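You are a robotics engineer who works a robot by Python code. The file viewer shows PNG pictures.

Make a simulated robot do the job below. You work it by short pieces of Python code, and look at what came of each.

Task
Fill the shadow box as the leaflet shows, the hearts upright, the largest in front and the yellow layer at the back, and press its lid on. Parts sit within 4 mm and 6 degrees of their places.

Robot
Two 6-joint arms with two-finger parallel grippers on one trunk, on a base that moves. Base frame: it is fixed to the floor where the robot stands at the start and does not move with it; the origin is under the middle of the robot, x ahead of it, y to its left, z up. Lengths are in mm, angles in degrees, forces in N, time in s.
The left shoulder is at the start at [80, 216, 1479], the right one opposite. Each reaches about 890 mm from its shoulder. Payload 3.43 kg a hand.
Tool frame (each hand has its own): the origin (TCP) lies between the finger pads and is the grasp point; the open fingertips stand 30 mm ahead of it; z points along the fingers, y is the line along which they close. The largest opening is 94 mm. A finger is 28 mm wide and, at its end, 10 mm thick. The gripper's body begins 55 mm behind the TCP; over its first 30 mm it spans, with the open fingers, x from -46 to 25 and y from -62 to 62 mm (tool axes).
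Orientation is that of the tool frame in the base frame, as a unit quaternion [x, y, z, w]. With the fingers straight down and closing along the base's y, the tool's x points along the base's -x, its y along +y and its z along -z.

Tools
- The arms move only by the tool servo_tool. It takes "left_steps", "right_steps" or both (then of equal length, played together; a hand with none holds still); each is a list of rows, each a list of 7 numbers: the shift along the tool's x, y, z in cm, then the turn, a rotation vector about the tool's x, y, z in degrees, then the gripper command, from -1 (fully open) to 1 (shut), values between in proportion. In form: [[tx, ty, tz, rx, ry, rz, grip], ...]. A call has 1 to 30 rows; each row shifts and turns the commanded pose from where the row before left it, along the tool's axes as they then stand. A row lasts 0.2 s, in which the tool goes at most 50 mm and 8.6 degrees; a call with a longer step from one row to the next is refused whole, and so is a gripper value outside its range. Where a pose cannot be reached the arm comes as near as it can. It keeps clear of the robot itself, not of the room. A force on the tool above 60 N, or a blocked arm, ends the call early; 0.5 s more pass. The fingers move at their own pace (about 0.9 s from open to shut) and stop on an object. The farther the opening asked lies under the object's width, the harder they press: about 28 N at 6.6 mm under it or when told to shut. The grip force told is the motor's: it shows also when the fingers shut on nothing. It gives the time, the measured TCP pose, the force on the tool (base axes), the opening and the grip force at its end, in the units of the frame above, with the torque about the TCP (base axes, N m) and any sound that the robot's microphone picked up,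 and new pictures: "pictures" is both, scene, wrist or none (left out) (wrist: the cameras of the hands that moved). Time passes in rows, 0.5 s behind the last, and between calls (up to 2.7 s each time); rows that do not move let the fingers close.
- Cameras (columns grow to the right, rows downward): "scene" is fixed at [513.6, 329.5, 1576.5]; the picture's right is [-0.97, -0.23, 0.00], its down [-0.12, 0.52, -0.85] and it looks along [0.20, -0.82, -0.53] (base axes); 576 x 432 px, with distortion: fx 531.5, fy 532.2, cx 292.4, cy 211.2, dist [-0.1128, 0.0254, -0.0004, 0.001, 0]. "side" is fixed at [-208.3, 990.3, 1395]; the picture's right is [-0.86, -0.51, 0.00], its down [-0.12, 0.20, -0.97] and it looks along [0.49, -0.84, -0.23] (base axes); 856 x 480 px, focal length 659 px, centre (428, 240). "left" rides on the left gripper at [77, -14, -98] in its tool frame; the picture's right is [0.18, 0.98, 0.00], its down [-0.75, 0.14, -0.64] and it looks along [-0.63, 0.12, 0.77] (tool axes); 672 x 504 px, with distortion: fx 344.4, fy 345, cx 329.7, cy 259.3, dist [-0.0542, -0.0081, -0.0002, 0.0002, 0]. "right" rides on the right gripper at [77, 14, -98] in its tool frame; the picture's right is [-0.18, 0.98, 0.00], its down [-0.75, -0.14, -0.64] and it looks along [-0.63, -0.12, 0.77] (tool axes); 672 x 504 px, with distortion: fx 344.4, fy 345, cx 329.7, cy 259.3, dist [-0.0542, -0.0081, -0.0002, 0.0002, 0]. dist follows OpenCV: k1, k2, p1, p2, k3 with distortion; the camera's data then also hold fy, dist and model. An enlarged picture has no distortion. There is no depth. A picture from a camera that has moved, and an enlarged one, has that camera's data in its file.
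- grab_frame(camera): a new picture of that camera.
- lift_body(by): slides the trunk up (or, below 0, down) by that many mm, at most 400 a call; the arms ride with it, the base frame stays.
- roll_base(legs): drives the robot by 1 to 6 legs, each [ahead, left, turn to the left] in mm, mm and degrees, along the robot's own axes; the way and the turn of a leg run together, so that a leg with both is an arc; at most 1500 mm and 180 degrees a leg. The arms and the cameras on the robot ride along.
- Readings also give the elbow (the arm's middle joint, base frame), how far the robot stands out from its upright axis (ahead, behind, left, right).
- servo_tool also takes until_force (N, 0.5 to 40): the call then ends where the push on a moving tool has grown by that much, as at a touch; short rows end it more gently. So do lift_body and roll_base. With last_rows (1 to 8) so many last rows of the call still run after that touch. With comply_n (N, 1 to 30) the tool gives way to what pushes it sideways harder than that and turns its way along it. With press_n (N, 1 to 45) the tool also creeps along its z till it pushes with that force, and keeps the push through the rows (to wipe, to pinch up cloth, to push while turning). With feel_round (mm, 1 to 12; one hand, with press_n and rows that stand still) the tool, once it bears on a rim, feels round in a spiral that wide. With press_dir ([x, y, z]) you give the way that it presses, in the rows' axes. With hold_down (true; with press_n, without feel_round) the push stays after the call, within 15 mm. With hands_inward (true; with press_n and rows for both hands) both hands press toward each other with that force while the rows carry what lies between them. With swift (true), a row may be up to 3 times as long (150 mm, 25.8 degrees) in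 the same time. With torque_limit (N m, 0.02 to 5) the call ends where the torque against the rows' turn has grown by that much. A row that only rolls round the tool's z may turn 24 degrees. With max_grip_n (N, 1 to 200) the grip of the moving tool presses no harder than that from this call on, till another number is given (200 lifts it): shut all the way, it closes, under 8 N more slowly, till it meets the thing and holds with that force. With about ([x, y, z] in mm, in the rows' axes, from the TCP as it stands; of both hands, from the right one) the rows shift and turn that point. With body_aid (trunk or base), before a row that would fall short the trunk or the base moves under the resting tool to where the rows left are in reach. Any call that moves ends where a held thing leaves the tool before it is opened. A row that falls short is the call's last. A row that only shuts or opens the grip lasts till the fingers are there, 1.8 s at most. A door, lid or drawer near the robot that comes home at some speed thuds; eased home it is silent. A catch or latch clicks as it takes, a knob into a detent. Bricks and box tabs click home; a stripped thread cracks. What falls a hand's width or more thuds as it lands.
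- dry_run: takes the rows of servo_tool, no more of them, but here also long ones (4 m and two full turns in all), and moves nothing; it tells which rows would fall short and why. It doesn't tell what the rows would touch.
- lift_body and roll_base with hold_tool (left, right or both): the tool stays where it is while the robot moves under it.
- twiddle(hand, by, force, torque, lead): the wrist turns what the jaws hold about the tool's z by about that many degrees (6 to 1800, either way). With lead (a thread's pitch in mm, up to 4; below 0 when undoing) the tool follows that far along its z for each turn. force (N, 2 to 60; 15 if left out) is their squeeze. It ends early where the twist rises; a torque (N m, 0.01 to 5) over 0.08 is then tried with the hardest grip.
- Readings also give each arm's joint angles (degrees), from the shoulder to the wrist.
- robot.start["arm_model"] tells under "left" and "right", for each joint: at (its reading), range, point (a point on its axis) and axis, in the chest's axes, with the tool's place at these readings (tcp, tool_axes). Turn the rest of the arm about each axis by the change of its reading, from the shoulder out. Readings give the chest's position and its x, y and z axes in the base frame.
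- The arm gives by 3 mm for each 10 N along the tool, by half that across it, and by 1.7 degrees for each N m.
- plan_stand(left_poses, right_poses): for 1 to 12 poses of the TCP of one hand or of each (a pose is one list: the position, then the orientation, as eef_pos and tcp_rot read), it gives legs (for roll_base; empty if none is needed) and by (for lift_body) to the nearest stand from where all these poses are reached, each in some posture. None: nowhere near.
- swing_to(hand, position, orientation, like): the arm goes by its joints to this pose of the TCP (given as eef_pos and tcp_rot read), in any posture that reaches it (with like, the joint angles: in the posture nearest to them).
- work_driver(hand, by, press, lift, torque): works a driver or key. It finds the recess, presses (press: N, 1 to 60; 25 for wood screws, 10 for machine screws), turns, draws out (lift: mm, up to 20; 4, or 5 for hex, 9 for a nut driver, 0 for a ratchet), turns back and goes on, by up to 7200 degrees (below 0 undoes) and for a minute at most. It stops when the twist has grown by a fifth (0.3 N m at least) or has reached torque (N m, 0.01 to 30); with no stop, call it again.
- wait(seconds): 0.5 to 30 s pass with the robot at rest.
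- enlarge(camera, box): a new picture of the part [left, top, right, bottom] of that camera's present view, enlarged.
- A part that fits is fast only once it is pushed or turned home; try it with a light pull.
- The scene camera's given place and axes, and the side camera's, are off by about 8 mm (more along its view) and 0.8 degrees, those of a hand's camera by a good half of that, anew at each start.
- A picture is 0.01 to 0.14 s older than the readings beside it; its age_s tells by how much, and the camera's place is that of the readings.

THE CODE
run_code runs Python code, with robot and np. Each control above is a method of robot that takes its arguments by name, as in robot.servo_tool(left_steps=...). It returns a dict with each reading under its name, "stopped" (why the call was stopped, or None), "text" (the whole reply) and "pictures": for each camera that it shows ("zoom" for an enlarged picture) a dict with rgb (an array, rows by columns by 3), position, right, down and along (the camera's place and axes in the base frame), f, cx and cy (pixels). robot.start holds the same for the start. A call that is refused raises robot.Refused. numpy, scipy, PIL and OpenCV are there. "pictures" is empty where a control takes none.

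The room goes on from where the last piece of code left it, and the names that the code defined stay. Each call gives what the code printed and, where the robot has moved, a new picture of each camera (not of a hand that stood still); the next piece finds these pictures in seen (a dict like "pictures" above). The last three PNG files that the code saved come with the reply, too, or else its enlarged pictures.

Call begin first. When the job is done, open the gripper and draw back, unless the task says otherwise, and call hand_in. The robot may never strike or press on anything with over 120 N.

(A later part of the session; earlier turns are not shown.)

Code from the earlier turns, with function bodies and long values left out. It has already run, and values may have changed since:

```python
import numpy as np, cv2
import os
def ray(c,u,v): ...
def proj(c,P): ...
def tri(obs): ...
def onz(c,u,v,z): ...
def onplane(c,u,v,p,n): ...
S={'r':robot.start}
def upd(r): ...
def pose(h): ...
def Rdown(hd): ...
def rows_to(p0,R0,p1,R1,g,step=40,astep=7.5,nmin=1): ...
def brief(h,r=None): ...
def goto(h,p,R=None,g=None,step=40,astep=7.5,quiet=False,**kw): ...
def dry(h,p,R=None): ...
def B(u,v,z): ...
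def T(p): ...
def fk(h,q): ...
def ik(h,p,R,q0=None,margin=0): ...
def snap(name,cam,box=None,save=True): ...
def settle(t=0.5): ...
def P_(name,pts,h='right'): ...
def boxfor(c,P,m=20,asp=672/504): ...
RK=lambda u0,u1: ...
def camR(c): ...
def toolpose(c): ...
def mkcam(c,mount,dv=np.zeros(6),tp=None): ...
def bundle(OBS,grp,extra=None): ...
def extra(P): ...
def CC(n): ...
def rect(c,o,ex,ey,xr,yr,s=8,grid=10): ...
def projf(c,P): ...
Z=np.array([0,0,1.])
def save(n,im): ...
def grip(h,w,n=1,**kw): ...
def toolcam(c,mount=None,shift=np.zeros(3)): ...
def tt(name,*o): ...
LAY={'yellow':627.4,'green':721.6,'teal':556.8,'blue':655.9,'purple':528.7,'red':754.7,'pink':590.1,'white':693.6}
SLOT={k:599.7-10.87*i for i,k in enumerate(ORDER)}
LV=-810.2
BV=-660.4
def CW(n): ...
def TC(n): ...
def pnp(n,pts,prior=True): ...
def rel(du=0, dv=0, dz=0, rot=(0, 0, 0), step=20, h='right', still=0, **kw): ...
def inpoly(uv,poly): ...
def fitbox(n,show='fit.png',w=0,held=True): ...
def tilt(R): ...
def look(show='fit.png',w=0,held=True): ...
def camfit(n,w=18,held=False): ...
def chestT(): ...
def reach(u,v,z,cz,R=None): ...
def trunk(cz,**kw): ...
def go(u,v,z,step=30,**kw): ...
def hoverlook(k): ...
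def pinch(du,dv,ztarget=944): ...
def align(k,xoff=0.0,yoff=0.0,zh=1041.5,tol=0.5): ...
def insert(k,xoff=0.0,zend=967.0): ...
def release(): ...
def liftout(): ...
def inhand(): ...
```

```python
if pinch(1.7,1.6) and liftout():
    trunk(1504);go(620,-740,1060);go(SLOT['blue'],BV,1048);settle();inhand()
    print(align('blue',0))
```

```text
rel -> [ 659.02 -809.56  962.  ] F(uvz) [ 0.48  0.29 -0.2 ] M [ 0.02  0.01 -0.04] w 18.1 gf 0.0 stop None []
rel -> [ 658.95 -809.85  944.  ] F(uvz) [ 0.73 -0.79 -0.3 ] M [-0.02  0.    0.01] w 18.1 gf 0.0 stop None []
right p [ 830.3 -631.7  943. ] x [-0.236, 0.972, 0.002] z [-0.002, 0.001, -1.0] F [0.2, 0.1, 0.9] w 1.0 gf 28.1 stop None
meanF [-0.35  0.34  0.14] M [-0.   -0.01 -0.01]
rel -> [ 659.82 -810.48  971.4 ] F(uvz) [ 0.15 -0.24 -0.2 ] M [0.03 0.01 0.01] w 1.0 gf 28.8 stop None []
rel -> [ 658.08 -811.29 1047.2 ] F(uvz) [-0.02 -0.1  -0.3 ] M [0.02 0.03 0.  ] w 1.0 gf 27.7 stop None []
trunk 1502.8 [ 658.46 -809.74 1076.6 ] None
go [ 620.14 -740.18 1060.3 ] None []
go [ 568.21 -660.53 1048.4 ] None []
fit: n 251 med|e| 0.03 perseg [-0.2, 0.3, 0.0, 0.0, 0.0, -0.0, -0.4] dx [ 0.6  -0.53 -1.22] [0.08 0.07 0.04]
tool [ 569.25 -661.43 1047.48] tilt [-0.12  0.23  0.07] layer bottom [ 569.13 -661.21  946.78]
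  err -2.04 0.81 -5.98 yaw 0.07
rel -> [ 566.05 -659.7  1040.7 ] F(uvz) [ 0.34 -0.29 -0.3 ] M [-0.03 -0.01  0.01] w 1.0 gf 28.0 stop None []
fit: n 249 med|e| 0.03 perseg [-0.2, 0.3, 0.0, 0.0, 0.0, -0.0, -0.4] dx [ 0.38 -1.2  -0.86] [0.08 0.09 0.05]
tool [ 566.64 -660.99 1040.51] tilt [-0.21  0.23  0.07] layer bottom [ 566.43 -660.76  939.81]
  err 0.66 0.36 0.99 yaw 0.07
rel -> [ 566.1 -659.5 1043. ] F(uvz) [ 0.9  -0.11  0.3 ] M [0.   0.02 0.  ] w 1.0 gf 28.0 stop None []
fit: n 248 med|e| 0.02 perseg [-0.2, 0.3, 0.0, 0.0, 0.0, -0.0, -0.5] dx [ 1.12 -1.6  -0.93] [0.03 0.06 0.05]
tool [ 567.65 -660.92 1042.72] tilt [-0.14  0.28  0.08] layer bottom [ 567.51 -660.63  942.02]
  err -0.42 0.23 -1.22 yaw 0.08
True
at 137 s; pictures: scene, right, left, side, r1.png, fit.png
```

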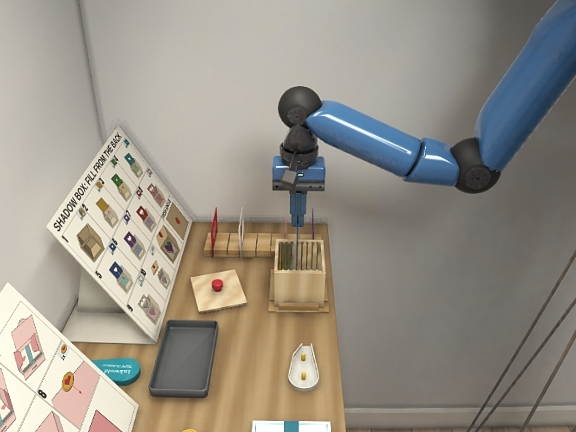

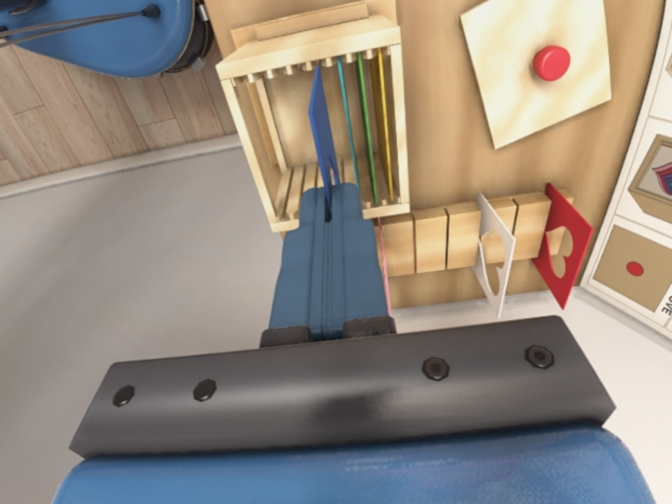

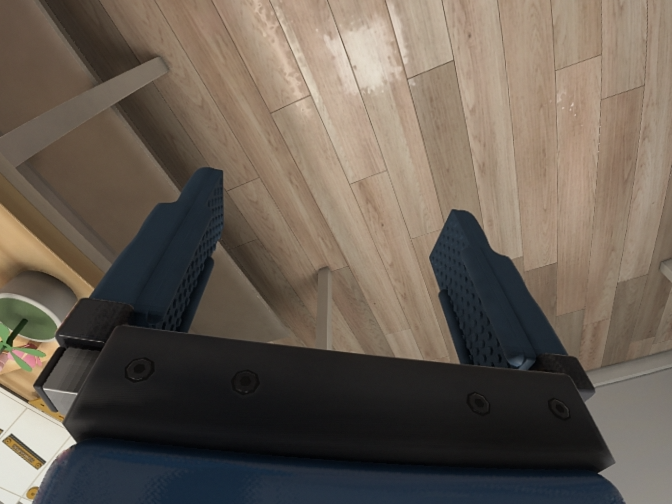

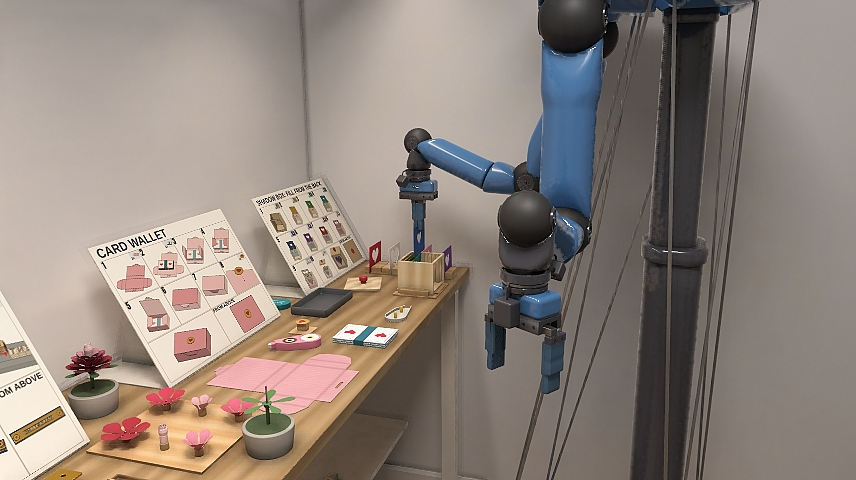

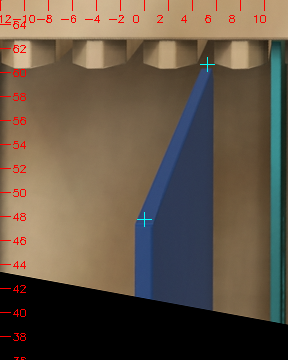

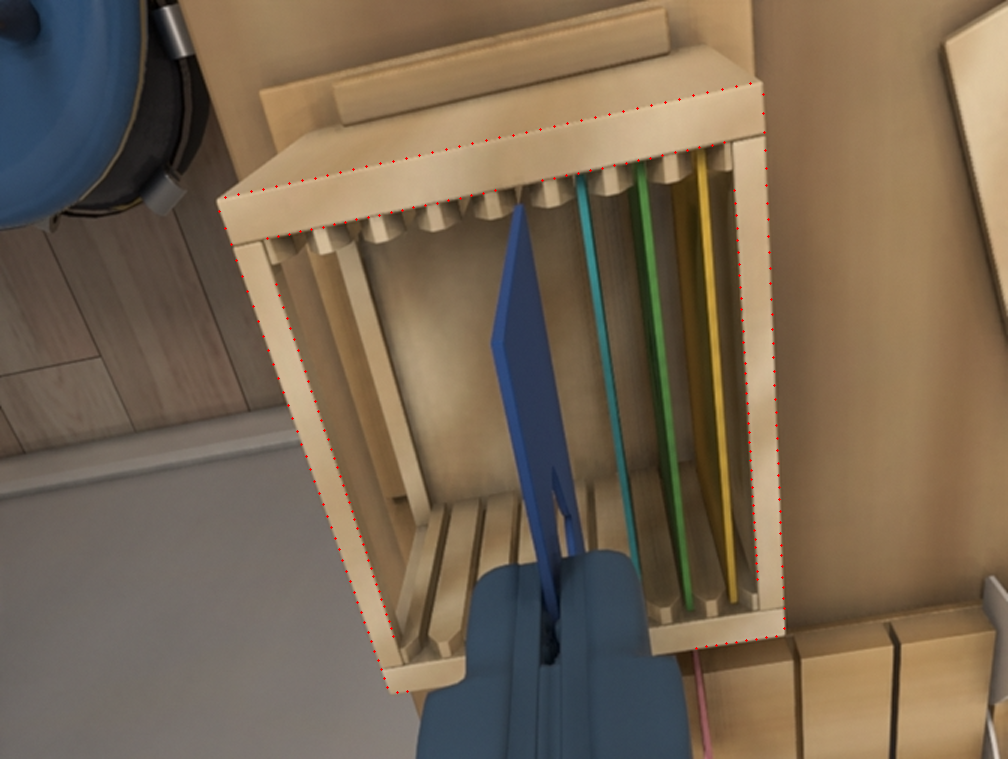

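```python
if insert('blue',0.0):
    release()
    go(LAY['purple'],LV,1000);go(LAY['purple'],LV,962)
    hoverlook('purple')
    os.remove('fit.png')
```

```text
rel -> [ 565.8  -658.61 1019.1 ] F(uvz) [-0.41 -0.42  0.6 ] M [ 0.    0.   -0.01] w 1.0 gf 27.9 stop None []
fit: n 247 med|e| 0.02 perseg [-0.2, 0.3, 0.0, 0.0, 0.0, 0.0, -0.5] dx [ 0.36 -0.88 -1.54] [0.1  0.07 0.03]
tool [ 566.74 -660.55 1018.74] tilt [-0.13  0.17  0.09] layer bottom [ 566.61 -660.38  918.04]
rel -> [ 566.7  -659.14  967.4 ] F(uvz) [ 0.03 -1.14 -0.6 ] M [-0.01  0.02  0.01] w 1.0 gf 27.8 stop None []
fit: n 242 med|e| 0.03 perseg [-0.2, 0.3, 0.0, -0.0, 0.0, 0.0, -0.2] dx [ 0.64 -2.14 -0.28] [0.11 0.07 0.05]
tool [ 566.89 -660.41  967.76] tilt [-0.18  0.3   0.07] layer bottom [ 566.71 -660.11  867.06]
rel -> [ 567.38 -658.89  966.3 ] F(uvz) [-0.29 -0.34  0.7 ] M [ 0.01 -0.01  0.  ] w 1.0 gf 28.1 stop None []
right p [ 706.6 -506.9  966.7] x [-0.236, 0.972, 0.003] z [-0.0, 0.003, -1.0] F [0.1, 0.0, -0.4] w 17.9 gf 0.1 stop None
rel -> [ 566.65 -658.51 1012.8 ] F(uvz) [ 0.82  0.42 -0.1 ] M [-0.01  0.    0.  ] w 17.9 gf 0.0 stop None []
go [ 529.38 -809.58 1000.8 ] None []
go [ 529.03 -811.45  960.9 ] None []
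tool [ 529.38 -811.68  961.12] tilt [-0.22 -0.86  0.01] h 36.12020313259427
at 151 s; pictures: scene, right, side, r2.png, r1.png
```

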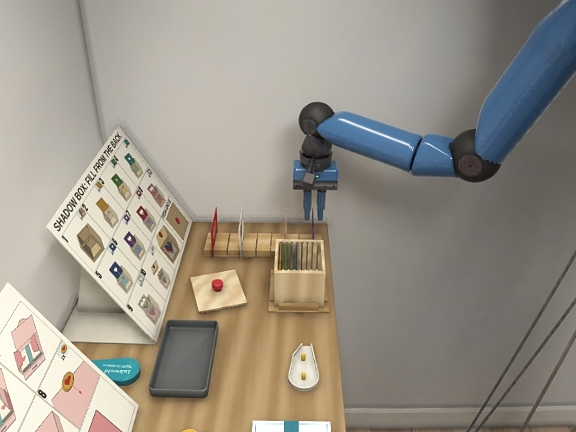

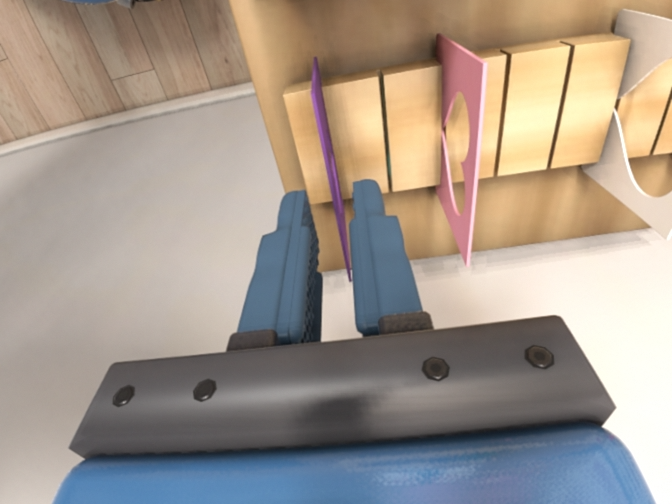

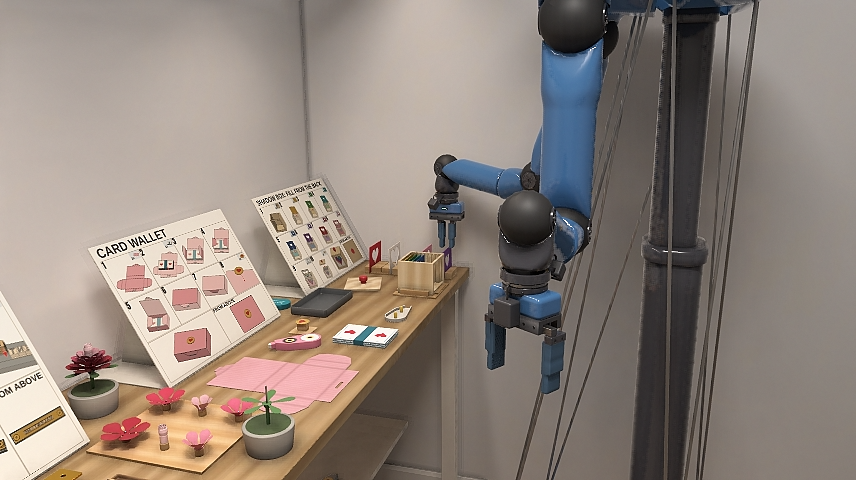

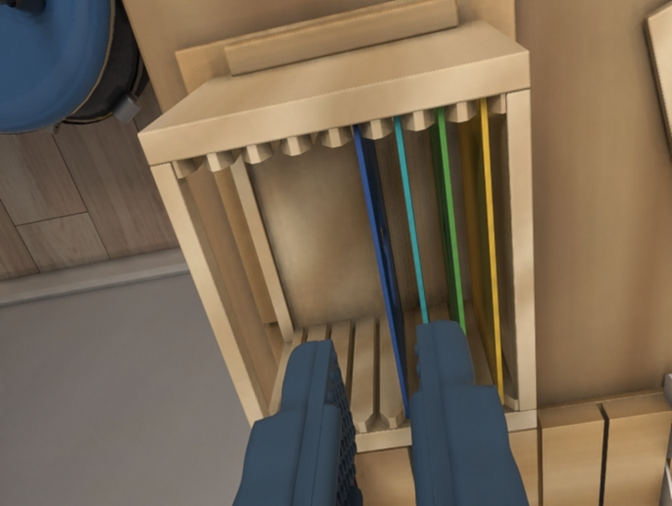

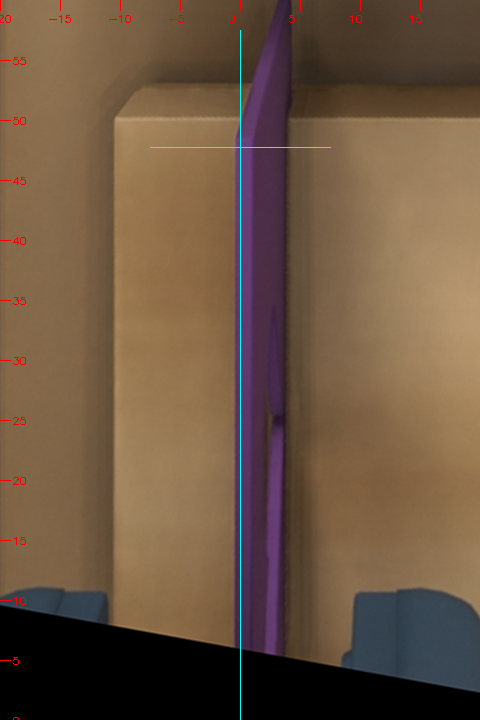

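```python
rel(0,0,0,rot=(0,0.4,0))
if pinch(-1.3,0.6) and liftout():
    go(SLOT['purple'],BV,1047);settle();inhand()
    print(align('purple',0))
```

```text
rel -> [ 527.59 -810.17  960.9 ] F(uvz) [ 0.3  -1.31  0.2 ] M [-0.01  0.01 -0.01] w 17.9 gf 0.1 stop None []
rel -> [ 526.69 -810.47  961.5 ] F(uvz) [ 0.58  0.27 -0.1 ] M [ 0.01 -0.02 -0.01] w 17.9 gf 0.0 stop None []
rel -> [ 527.37 -810.64  942.8 ] F(uvz) [-0.34 -0.54  0.4 ] M [-0.02 -0.03 -0.01] w 17.9 gf 0.0 stop None []
right p [ 703.4 -663.9  942.5] x [-0.236, 0.972, 0.002] z [-0.004, 0.001, -1.0] F [-0.1, -0.2, -0.2] w 1.0 gf 28.1 stop None
meanF [-0.6   0.15  0.01] M [-0.   -0.02  0.01]
rel -> [ 525.12 -810.61  971.2 ] F(uvz) [ 0.64 -0.77  0.3 ] M [-0.01 -0.01  0.02] w 1.0 gf 28.2 stop None []
rel -> [ 525.94 -811.01 1048.9 ] F(uvz) [ 0.32  0.03 -0.1 ] M [-0.01  0.    0.  ] w 1.0 gf 28.0 stop None []
go [ 557.1  -659.69 1046.3 ] None []
fit: n 251 med|e| 0.2 perseg [-0.3, 0.2, 0.2, -0.0, -0.0, -0.0, -0.5] dx [ 1.08 -1.98 -1.68] [0.08 0.08 0.07]
tool [ 558.88 -661.86 1044.85] tilt [-0.53  0.27  0.1 ] layer bottom [ 558.35 -661.59  944.15]
  err -2.13 1.19 -3.35 yaw 0.1
rel -> [ 555.94 -660.65 1043.  ] F(uvz) [ 0.16  0.68 -0.5 ] M [ 0.02 -0.    0.  ] w 1.0 gf 28.2 stop None []
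fit: n 245 med|e| 0.24 perseg [-0.2, 0.3, 0.2, -0.0, 0.0, -0.2, -0.4] dx [ 0.2  -0.92 -1.29] [0.12 0.11 0.02]
tool [ 557.04 -661.2  1042.15] tilt [-0.51  0.32  0.11] layer bottom [ 556.53 -660.88  941.45]
  err -0.31 0.48 -0.65 yaw 0.11
True
at 161 s; pictures: scene, right, side, r1.png, fit.png
```

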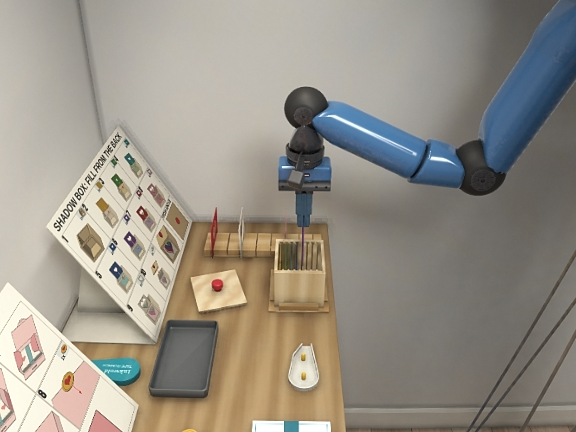

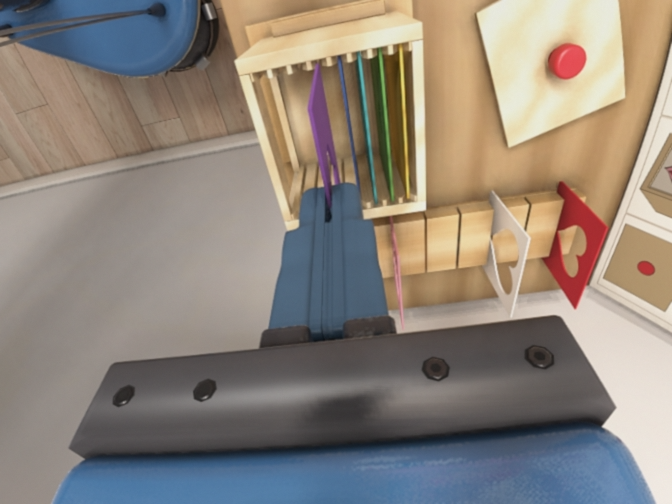

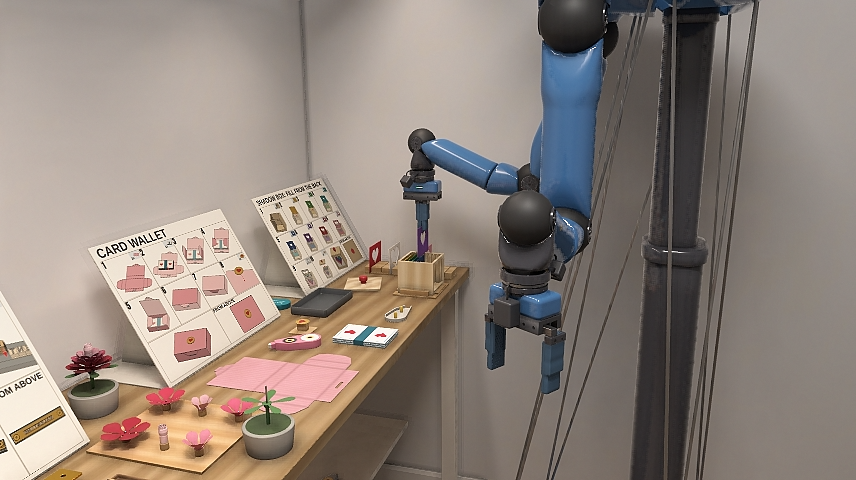

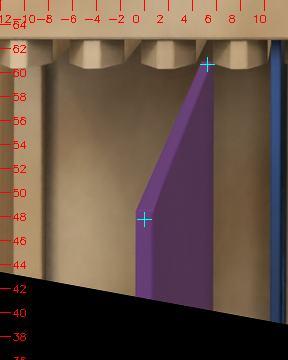

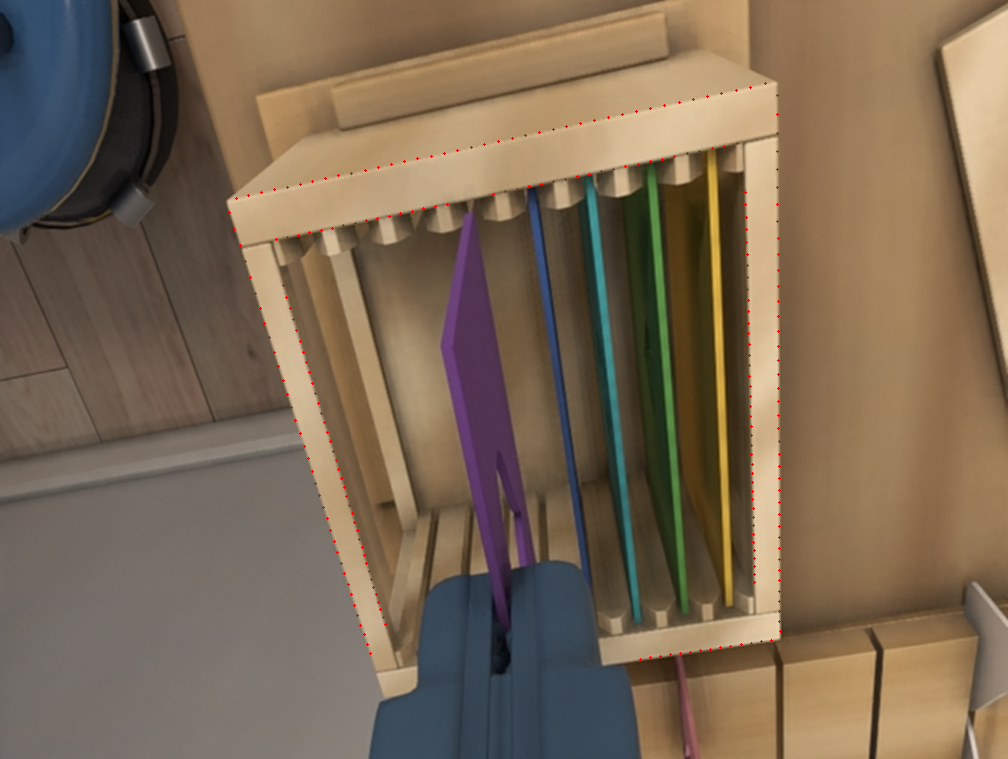

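```python
if insert('purple',0.5):
    release();os.remove('fit.png')
    go(640,-760,1060);go(700,-795,1090);trunk(1434);go(738,-805,1075);trunk(1370);go(LAY['red'],LV,1050);trunk(1290)
    go(LAY['red'],LV,962)
    hoverlook('red');print(S['r']['right_joint angles'])
```

```text
rel -> [ 555.91 -659.51 1018.2 ] F(uvz) [0.75 0.54 0.5 ] M [-0.06 -0.02 -0.02] w 1.0 gf 27.8 stop None []
fit: n 241 med|e| 0.22 perseg [-0.2, 0.2, 0.2, -0.0, 0.0, 0.0, -0.2] dx [-0.23 -0.9  -1.12] [0.12 0.12 0.01]
tool [ 556.01 -661.2  1017.95] tilt [-0.02  0.29 -0.24] layer bottom [ 555.98 -660.91  917.25]
rel -> [ 555.71 -659.46  969.5 ] F(uvz) [-0.03  0.73  0.5 ] M [0.03 0.04 0.01] w 1.0 gf 28.4 stop None []
fit: n 234 med|e| 0.2 perseg [-0.2, 0.3, 0.2, -0.2, 0.0, 0.0, -0.2] dx [ 0.24 -2.2  -0.42] [0.11 0.11 0.04]
tool [ 556.15 -661.35  969.67] tilt [ 0.06  0.36 -0.27] layer bottom [ 556.21 -660.99  868.97]
rel -> [ 554.78 -660.78  968.2 ] F(uvz) [ 0.27 -0.99 -0.5 ] M [ 0.03 -0.01  0.02] w 1.0 gf 28.2 stop None []
right p [ 694.8 -511.7  968. ] x [-0.23, 0.973, 0.001] z [0.001, 0.002, -1.0] F [0.5, 1.3, 0.1] w 18.1 gf 0.2 stop None
rel -> [ 555.3  -659.47 1012.3 ] F(uvz) [-0.65 -0.15 -0.7 ] M [-0.03  0.01  0.02] w 18.1 gf 0.0 stop None []
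go [ 640.37 -759.89 1061.1 ] None []
go [ 698.73 -797.67 1089.3 ] None []
trunk 1437.3 [ 697.19 -796.78 1021.2 ] None
go [ 737.17 -804.6  1074.7 ] None []
trunk 1368.5 [ 739.52 -804.24 1008.  ] None
go [ 753.69 -810.76 1051.8 ] None []
trunk 1289.6 [ 753.05 -809.57  974.  ] None
go [ 752.79 -810.23  960.2 ] None []
tool [ 754.36 -810.49  960.6 ] tilt [ 0.21 -0.22  0.2 ] h 35.595890369662925
[17.1, 63.0, 0.0, 34.7, -0.1, -97.7, 71.6]
at 182 s; pictures: scene, right, left, side, r2.png, r1.png
```

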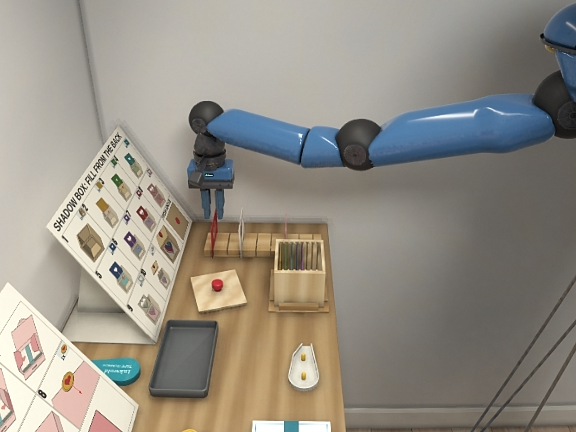

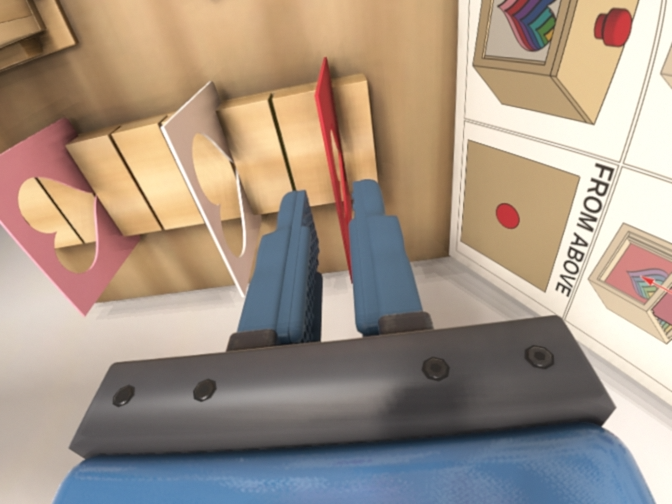

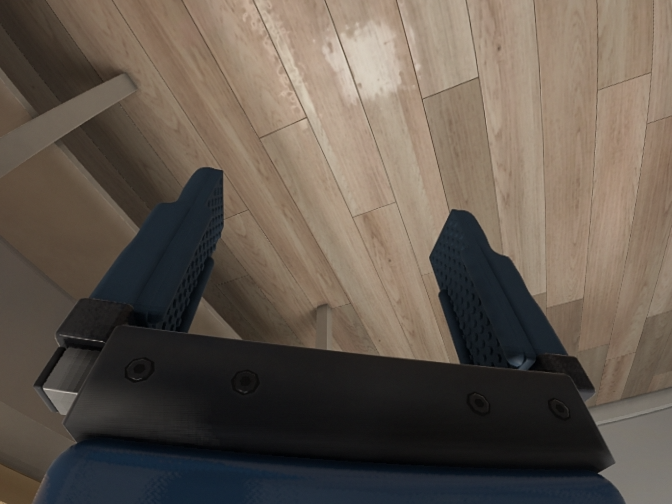

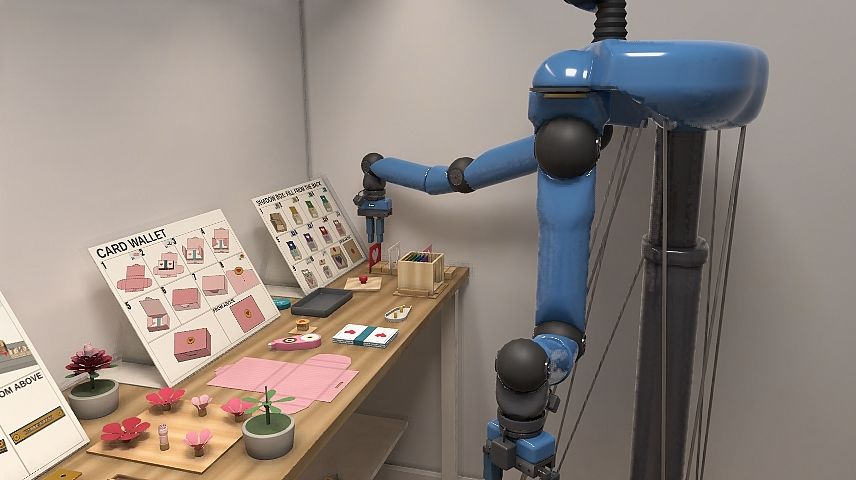

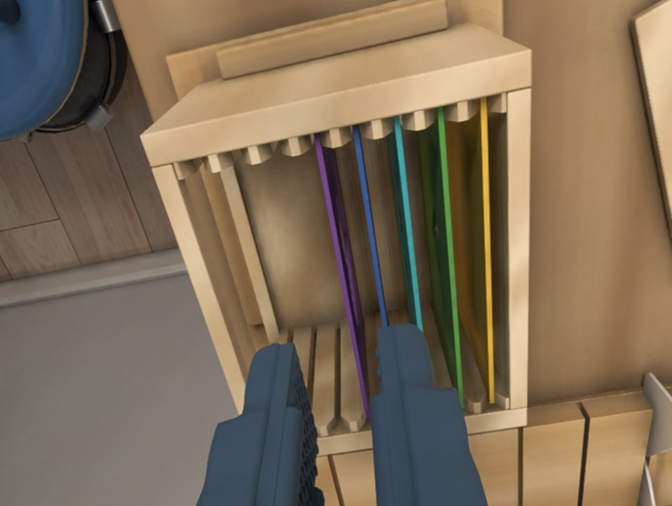

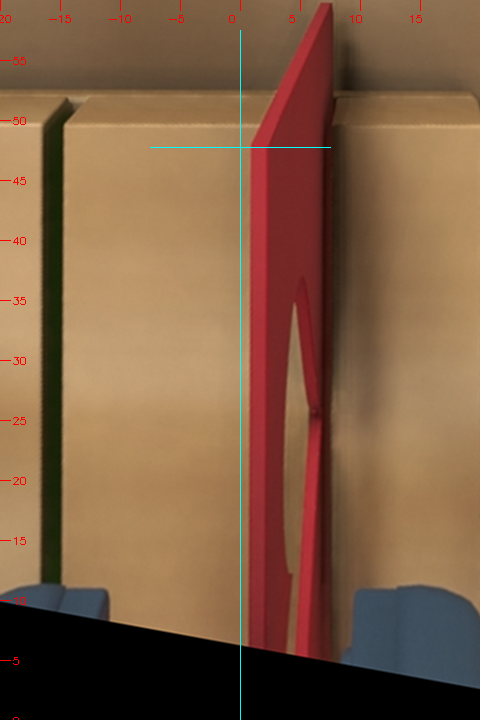

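```python
rel(2.9,0.1,0,still=2)
r=upd(robot.lift_body(by=-16.5,until_force=5));print(r['stopped'],T(pose('right')[0]),r['right_joint angles'])
if not r['stopped']:
    grip('right',0,n=3);r=settle();print('meanF',T(r['right_mean force']),'M',T(r['right_moment']))
    r=upd(robot.lift_body(by=30,until_force=10));print(r['stopped'],T(pose('right')[0]))
    if not r['stopped']:
        trunk(1385);inhand()
```

```text
rel -> [ 757.23 -810.17  960.1 ] F(uvz) [0.17 0.27 0.3 ] M [ 0.01 -0.   -0.02] w 18.1 gf 0.0 stop None []
None [ 756.97 -812.07  943.  ] [17.0, 64.3, 0.0, 32.1, -0.1, -96.3, 71.6]
right p [ 926.9 -608.9  943.4] x [-0.239, 0.971, -0.003] z [0.003, -0.002, -1.0] F [0.4, 0.4, 1.1] w 1.0 gf 27.8 stop None
meanF [-0.18 -0.08  0.27] M [-0.04 -0.01 -0.02]
None [ 756.12 -810.93  972.2 ]
trunk 1384.2 [ 757.25 -810.49 1055.3 ] None
at 190 s; pictures: scene, right, left, side, r1.png
```

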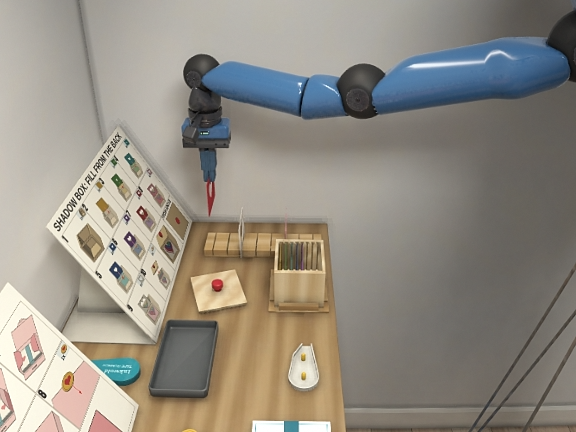

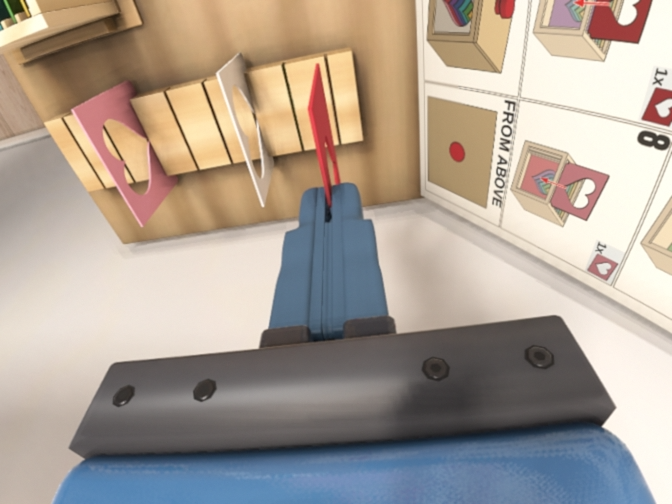

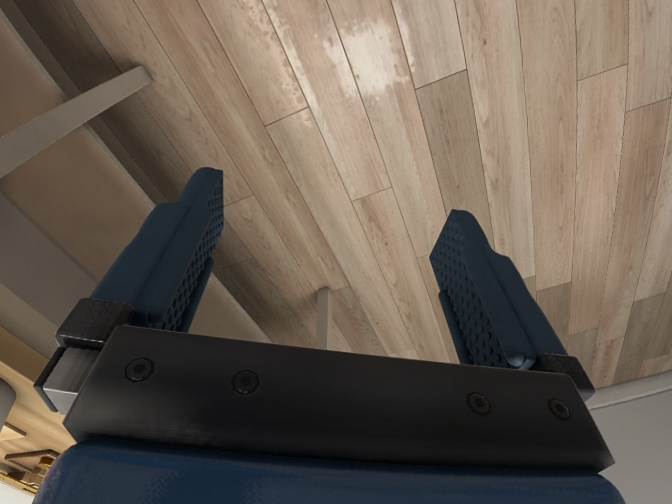

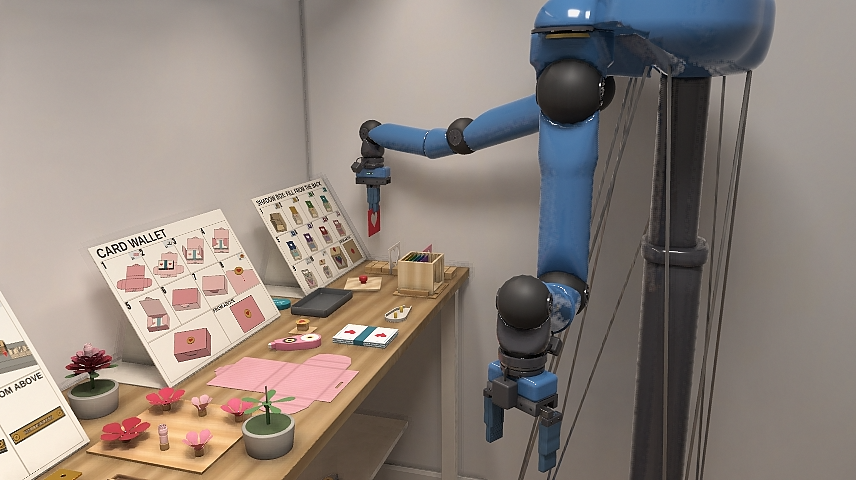

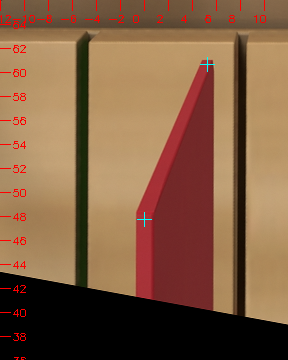

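```python
go(735,-790,1052);trunk(1444);go(690,-780,1055);trunk(1504);go(620,-720,1056);go(SLOT['red'],BV,1046);settle();inhand()
print(align('red',0.55))
```

```text
go [ 735.45 -791.32 1052.7 ] None []
trunk 1444.4 [ 734.75 -791.67 1111.8 ] None
go [ 689.76 -779.86 1053.1 ] None []
trunk 1504.3 [ 690.41 -778.88 1110.8 ] None
go [ 619.94 -720.58 1056.7 ] None []
go [ 545.1  -661.22 1047.7 ] None []
fit: n 243 med|e| 0.23 perseg [-0.2, 0.3, 0.2, -0.3, 0.0, 0.0, -0.2] dx [ 0.34 -1.7  -1.17] [0.11 0.09 0.09]
tool [ 545.75 -662.41 1046.43] tilt [-0.08  0.51  0.24] layer bottom [ 545.66 -661.9   945.73]
  err -0.32 0.95 -4.93 yaw 0.24
rel -> [ 544.1  -659.84 1042.  ] F(uvz) [-0.05 -0.19  0.  ] M [0.   0.   0.02] w 1.0 gf 27.9 stop None []
fit: n 238 med|e| 0.23 perseg [-0.2, 0.3, 0.2, -0.3, 0.0, 0.0, -0.2] dx [ 0.96 -2.05 -1.29] [0.1  0.08 0.09]
tool [ 544.75 -661.44 1041.31] tilt [-0.09  0.54  0.25] layer bottom [ 544.67 -660.89  940.61]
  err 0.68 -0.05 0.19 yaw 0.25
rel -> [ 544.44 -660.13 1042.3 ] F(uvz) [-0.03  0.32  0.5 ] M [ 0.    0.   -0.03] w 1.0 gf 27.6 stop None []
fit: n 238 med|e| 0.23 perseg [-0.2, 0.3, 0.2, -0.3, 0.0, 0.0, -0.2] dx [ 0.93 -0.64 -1.29] [0.14 0.08 0.05]
tool [ 546.06 -661.32 1041.24] tilt [-0.07  0.51  0.25] layer bottom [ 545.99 -660.8   940.54]
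  err -0.64 -0.15 0.26 yaw 0.25
rel -> [ 543.97 -659.09 1043.7 ] F(uvz) [0.02 0.1  0.  ] M [-0.02  0.   -0.03] w 1.0 gf 28.1 stop None []
fit: n 239 med|e| 0.23 perseg [-0.2, 0.3, 0.2, -0.3, 0.0, 0.0, -0.2] dx [ 0.65 -1.89 -1.84] [0.11 0.08 0.04]
tool [ 545.27 -661.28 1042.62] tilt [-0.16  0.56  0.25] layer bottom [ 545.1  -660.72  941.92]
  err 0.25 -0.23 -1.12 yaw 0.25
True
at 201 s; pictures: scene, right, left, side, r1.png, fit.png
```

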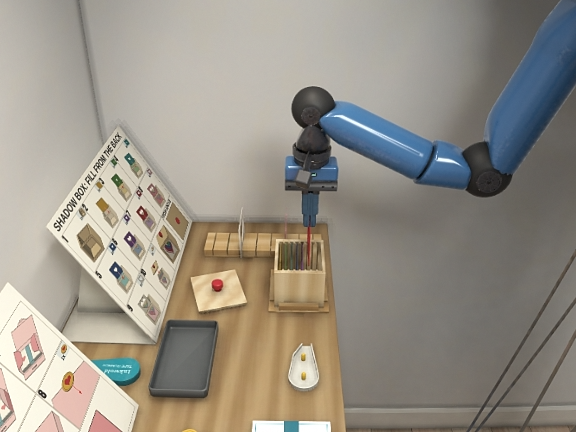

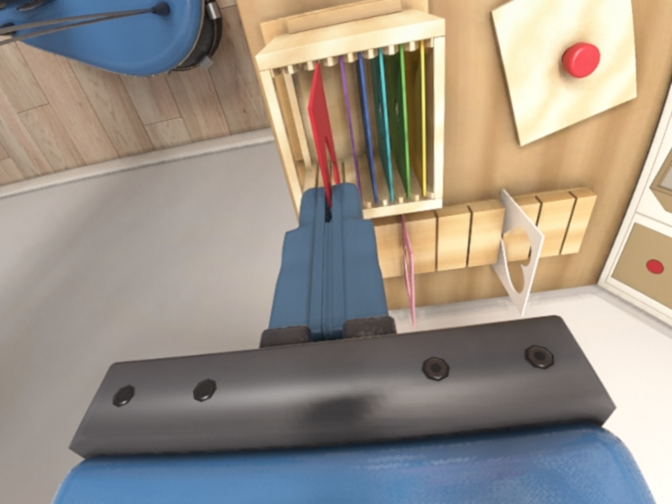

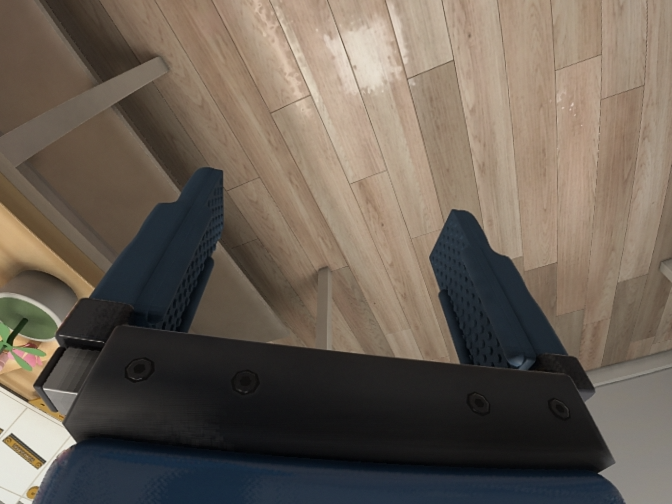

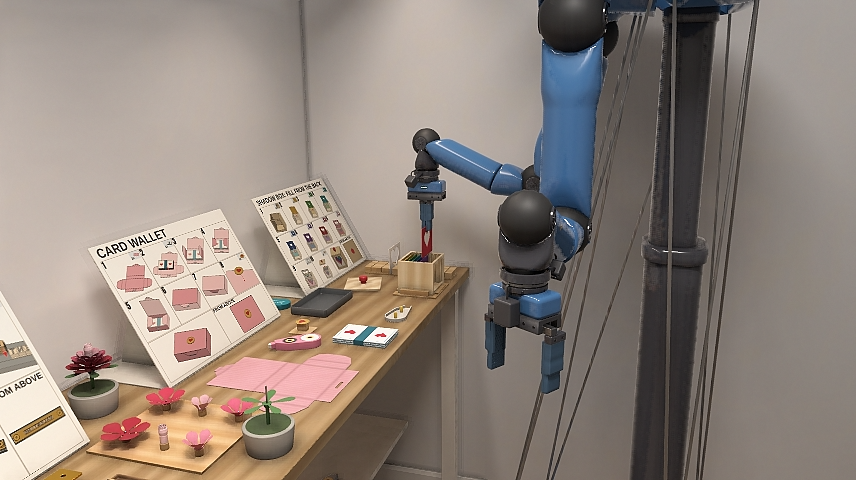

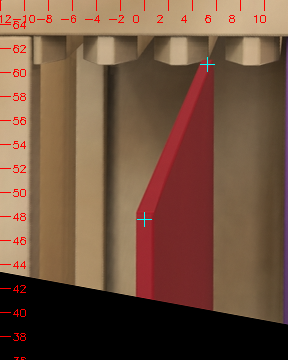

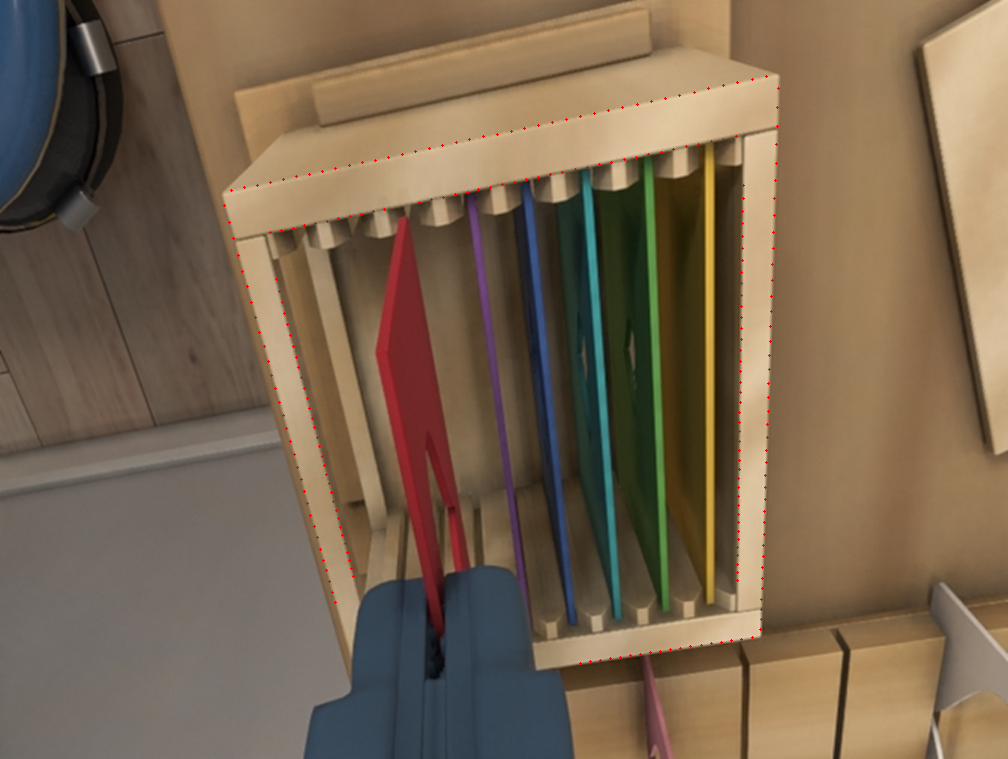

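```python
if insert('red',0.55):
    release();os.remove('fit.png')
    go(LAY['pink'],LV,1000);go(LAY['pink'],LV,962)
    hoverlook('pink')
```

```text
rel -> [ 544.54 -660.15 1019.  ] F(uvz) [ 0.1  -0.02 -1.  ] M [-0.03  0.01 -0.01] w 1.0 gf 27.8 stop None []
fit: n 233 med|e| 0.22 perseg [-0.2, 0.2, 0.2, -0.3, 0.0, 0.0, -0.2] dx [ 1.03 -1.04 -1.78] [0.13 0.09 0.01]
tool [ 545.6  -661.56 1018.37] tilt [-0.14  0.54  0.25] layer bottom [ 545.46 -661.02  917.67]
rel -> [ 544.85 -660.13  968.1 ] F(uvz) [0.94 0.9  0.6 ] M [0.01 0.03 0.02] w 1.0 gf 28.2 stop None []
fit: n 221 med|e| 0.23 perseg [-0.2, 0.3, 0.2, -0.3, 0.0, 0.0, 0.0] dx [ 0.72 -2.03 -0.12] [0.09 0.04 0.01]
tool [ 545.61 -661.51  968.41] tilt [-0.12  0.55  0.25] layer bottom [ 545.49 -660.95  867.72]
rel -> [ 545.43 -659.44  966.6 ] F(uvz) [1.31 0.3  0.9 ] M [-0.02 -0.06 -0.03] w 1.0 gf 28.0 stop None []
right p [ 685.3 -512.6  966.4] x [-0.239, 0.971, 0.004] z [-0.002, 0.004, -1.0] F [-0.5, -0.6, -0.4] w 18.1 gf 0.1 stop None
rel -> [ 545.39 -660.05 1011.6 ] F(uvz) [ 0.46 -0.21  0.  ] M [0.   0.02 0.01] w 18.1 gf 0.0 stop None []
go [ 589.72 -812.35 1000.1 ] None []
go [ 589.44 -807.54  962.3 ] None []
tool [ 590.07 -807.72  962.87] tilt [-0.19 -0.27  0.12] h 37.87044821476002
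at 215 s; pictures: scene, right, side, r2.png, r1.png
```

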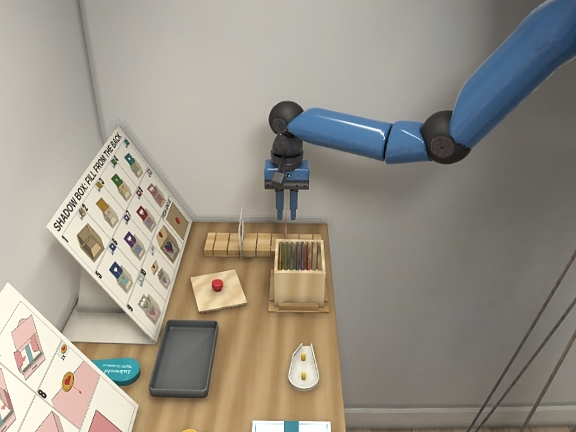

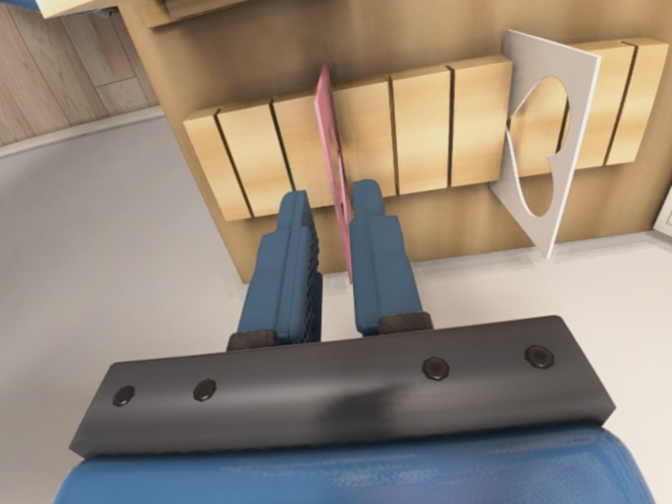

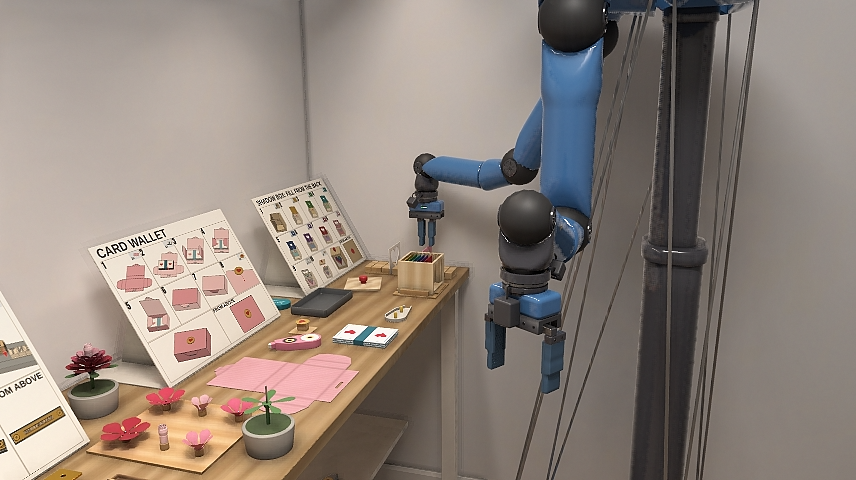

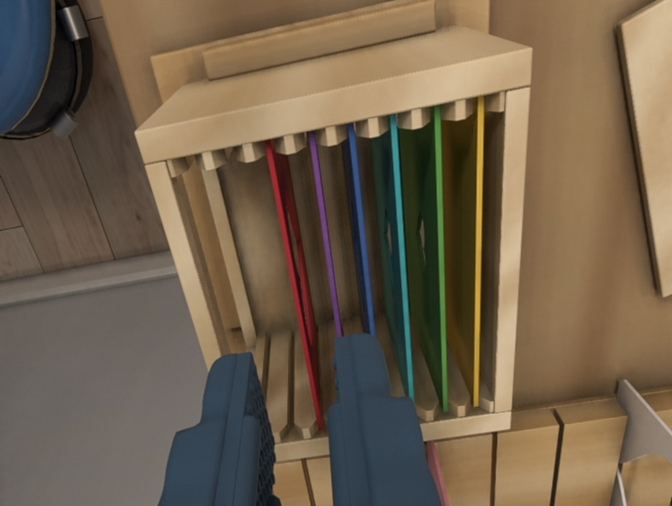

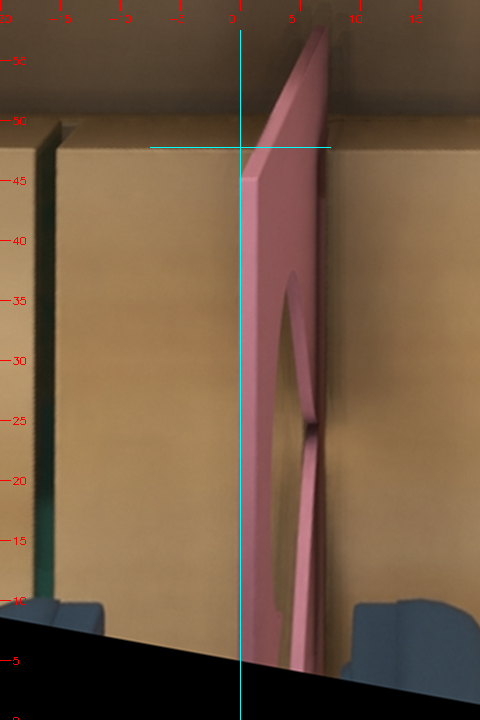

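```python
if pinch(2.3,-2.5) and liftout():
    go(SLOT['pink'],BV,1045);settle();inhand()
    print(align('pink',0.1),S['r']['right_joint angles'])
```

```text
rel -> [ 592.29 -809.78  962.3 ] F(uvz) [-0.22 -0.05 -0.5 ] M [ 0.01 -0.01  0.01] w 18.1 gf 0.0 stop None []
rel -> [ 593.58 -809.99  943.  ] F(uvz) [-0.37  0.6  -0.2 ] M [ 0.01 -0.    0.03] w 18.1 gf 0.1 stop None []
right p [ 767.6 -647.6  943.4] x [-0.236, 0.972, -0.003] z [0.0, -0.003, -1.0] F [-0.2, -0.3, -0.6] w 0.7 gf 27.9 stop None
meanF [0.36 0.6  0.32] M [0.   0.05 0.01]
rel -> [ 593.84 -808.92  970.9 ] F(uvz) [-0.19 -0.37  0.5 ] M [ 0.02 -0.   -0.01] w 0.7 gf 28.5 stop None []
rel -> [ 592.27 -809.46 1048.4 ] F(uvz) [-0.12 -0.49 -0.5 ] M [0.   0.01 0.  ] w 0.7 gf 28.3 stop None []
go [ 534.03 -659.77 1046.2 ] None []
fit: n 243 med|e| 0.21 perseg [-0.2, 0.3, 0.3, -0.2, 0.0, 0.0, -0.2] dx [ 0.61 -2.01 -1.81] [0.11 0.07 0.12]
tool [ 535.93 -662.23 1045.26] tilt [-0.09  0.53  0.17] layer bottom [ 535.85 -661.69  944.56]
  err -1.37 1.2 -3.76 yaw 0.17
rel -> [ 533.35 -658.78 1041.2 ] F(uvz) [0.04 1.02 0.2 ] M [ 0.    0.02 -0.02] w 0.7 gf 27.7 stop None []
fit: n 238 med|e| 0.2 perseg [-0.2, 0.3, 0.3, -0.2, -0.0, -0.0, -0.2] dx [ 0.75 -1.88 -1.04] [0.11 0.06 0.08]
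tool [ 534.92 -661.16 1040.9 ] tilt [-0.13  0.52  0.19] layer bottom [ 534.79 -660.64  940.2 ]
  err -0.31 0.14 0.6 yaw 0.19
True [6.8, 10.7, 0.0, 102.6, 0.2, -113.4, 81.9]
at 224 s; pictures: scene, right, side, r1.png, fit.png
```

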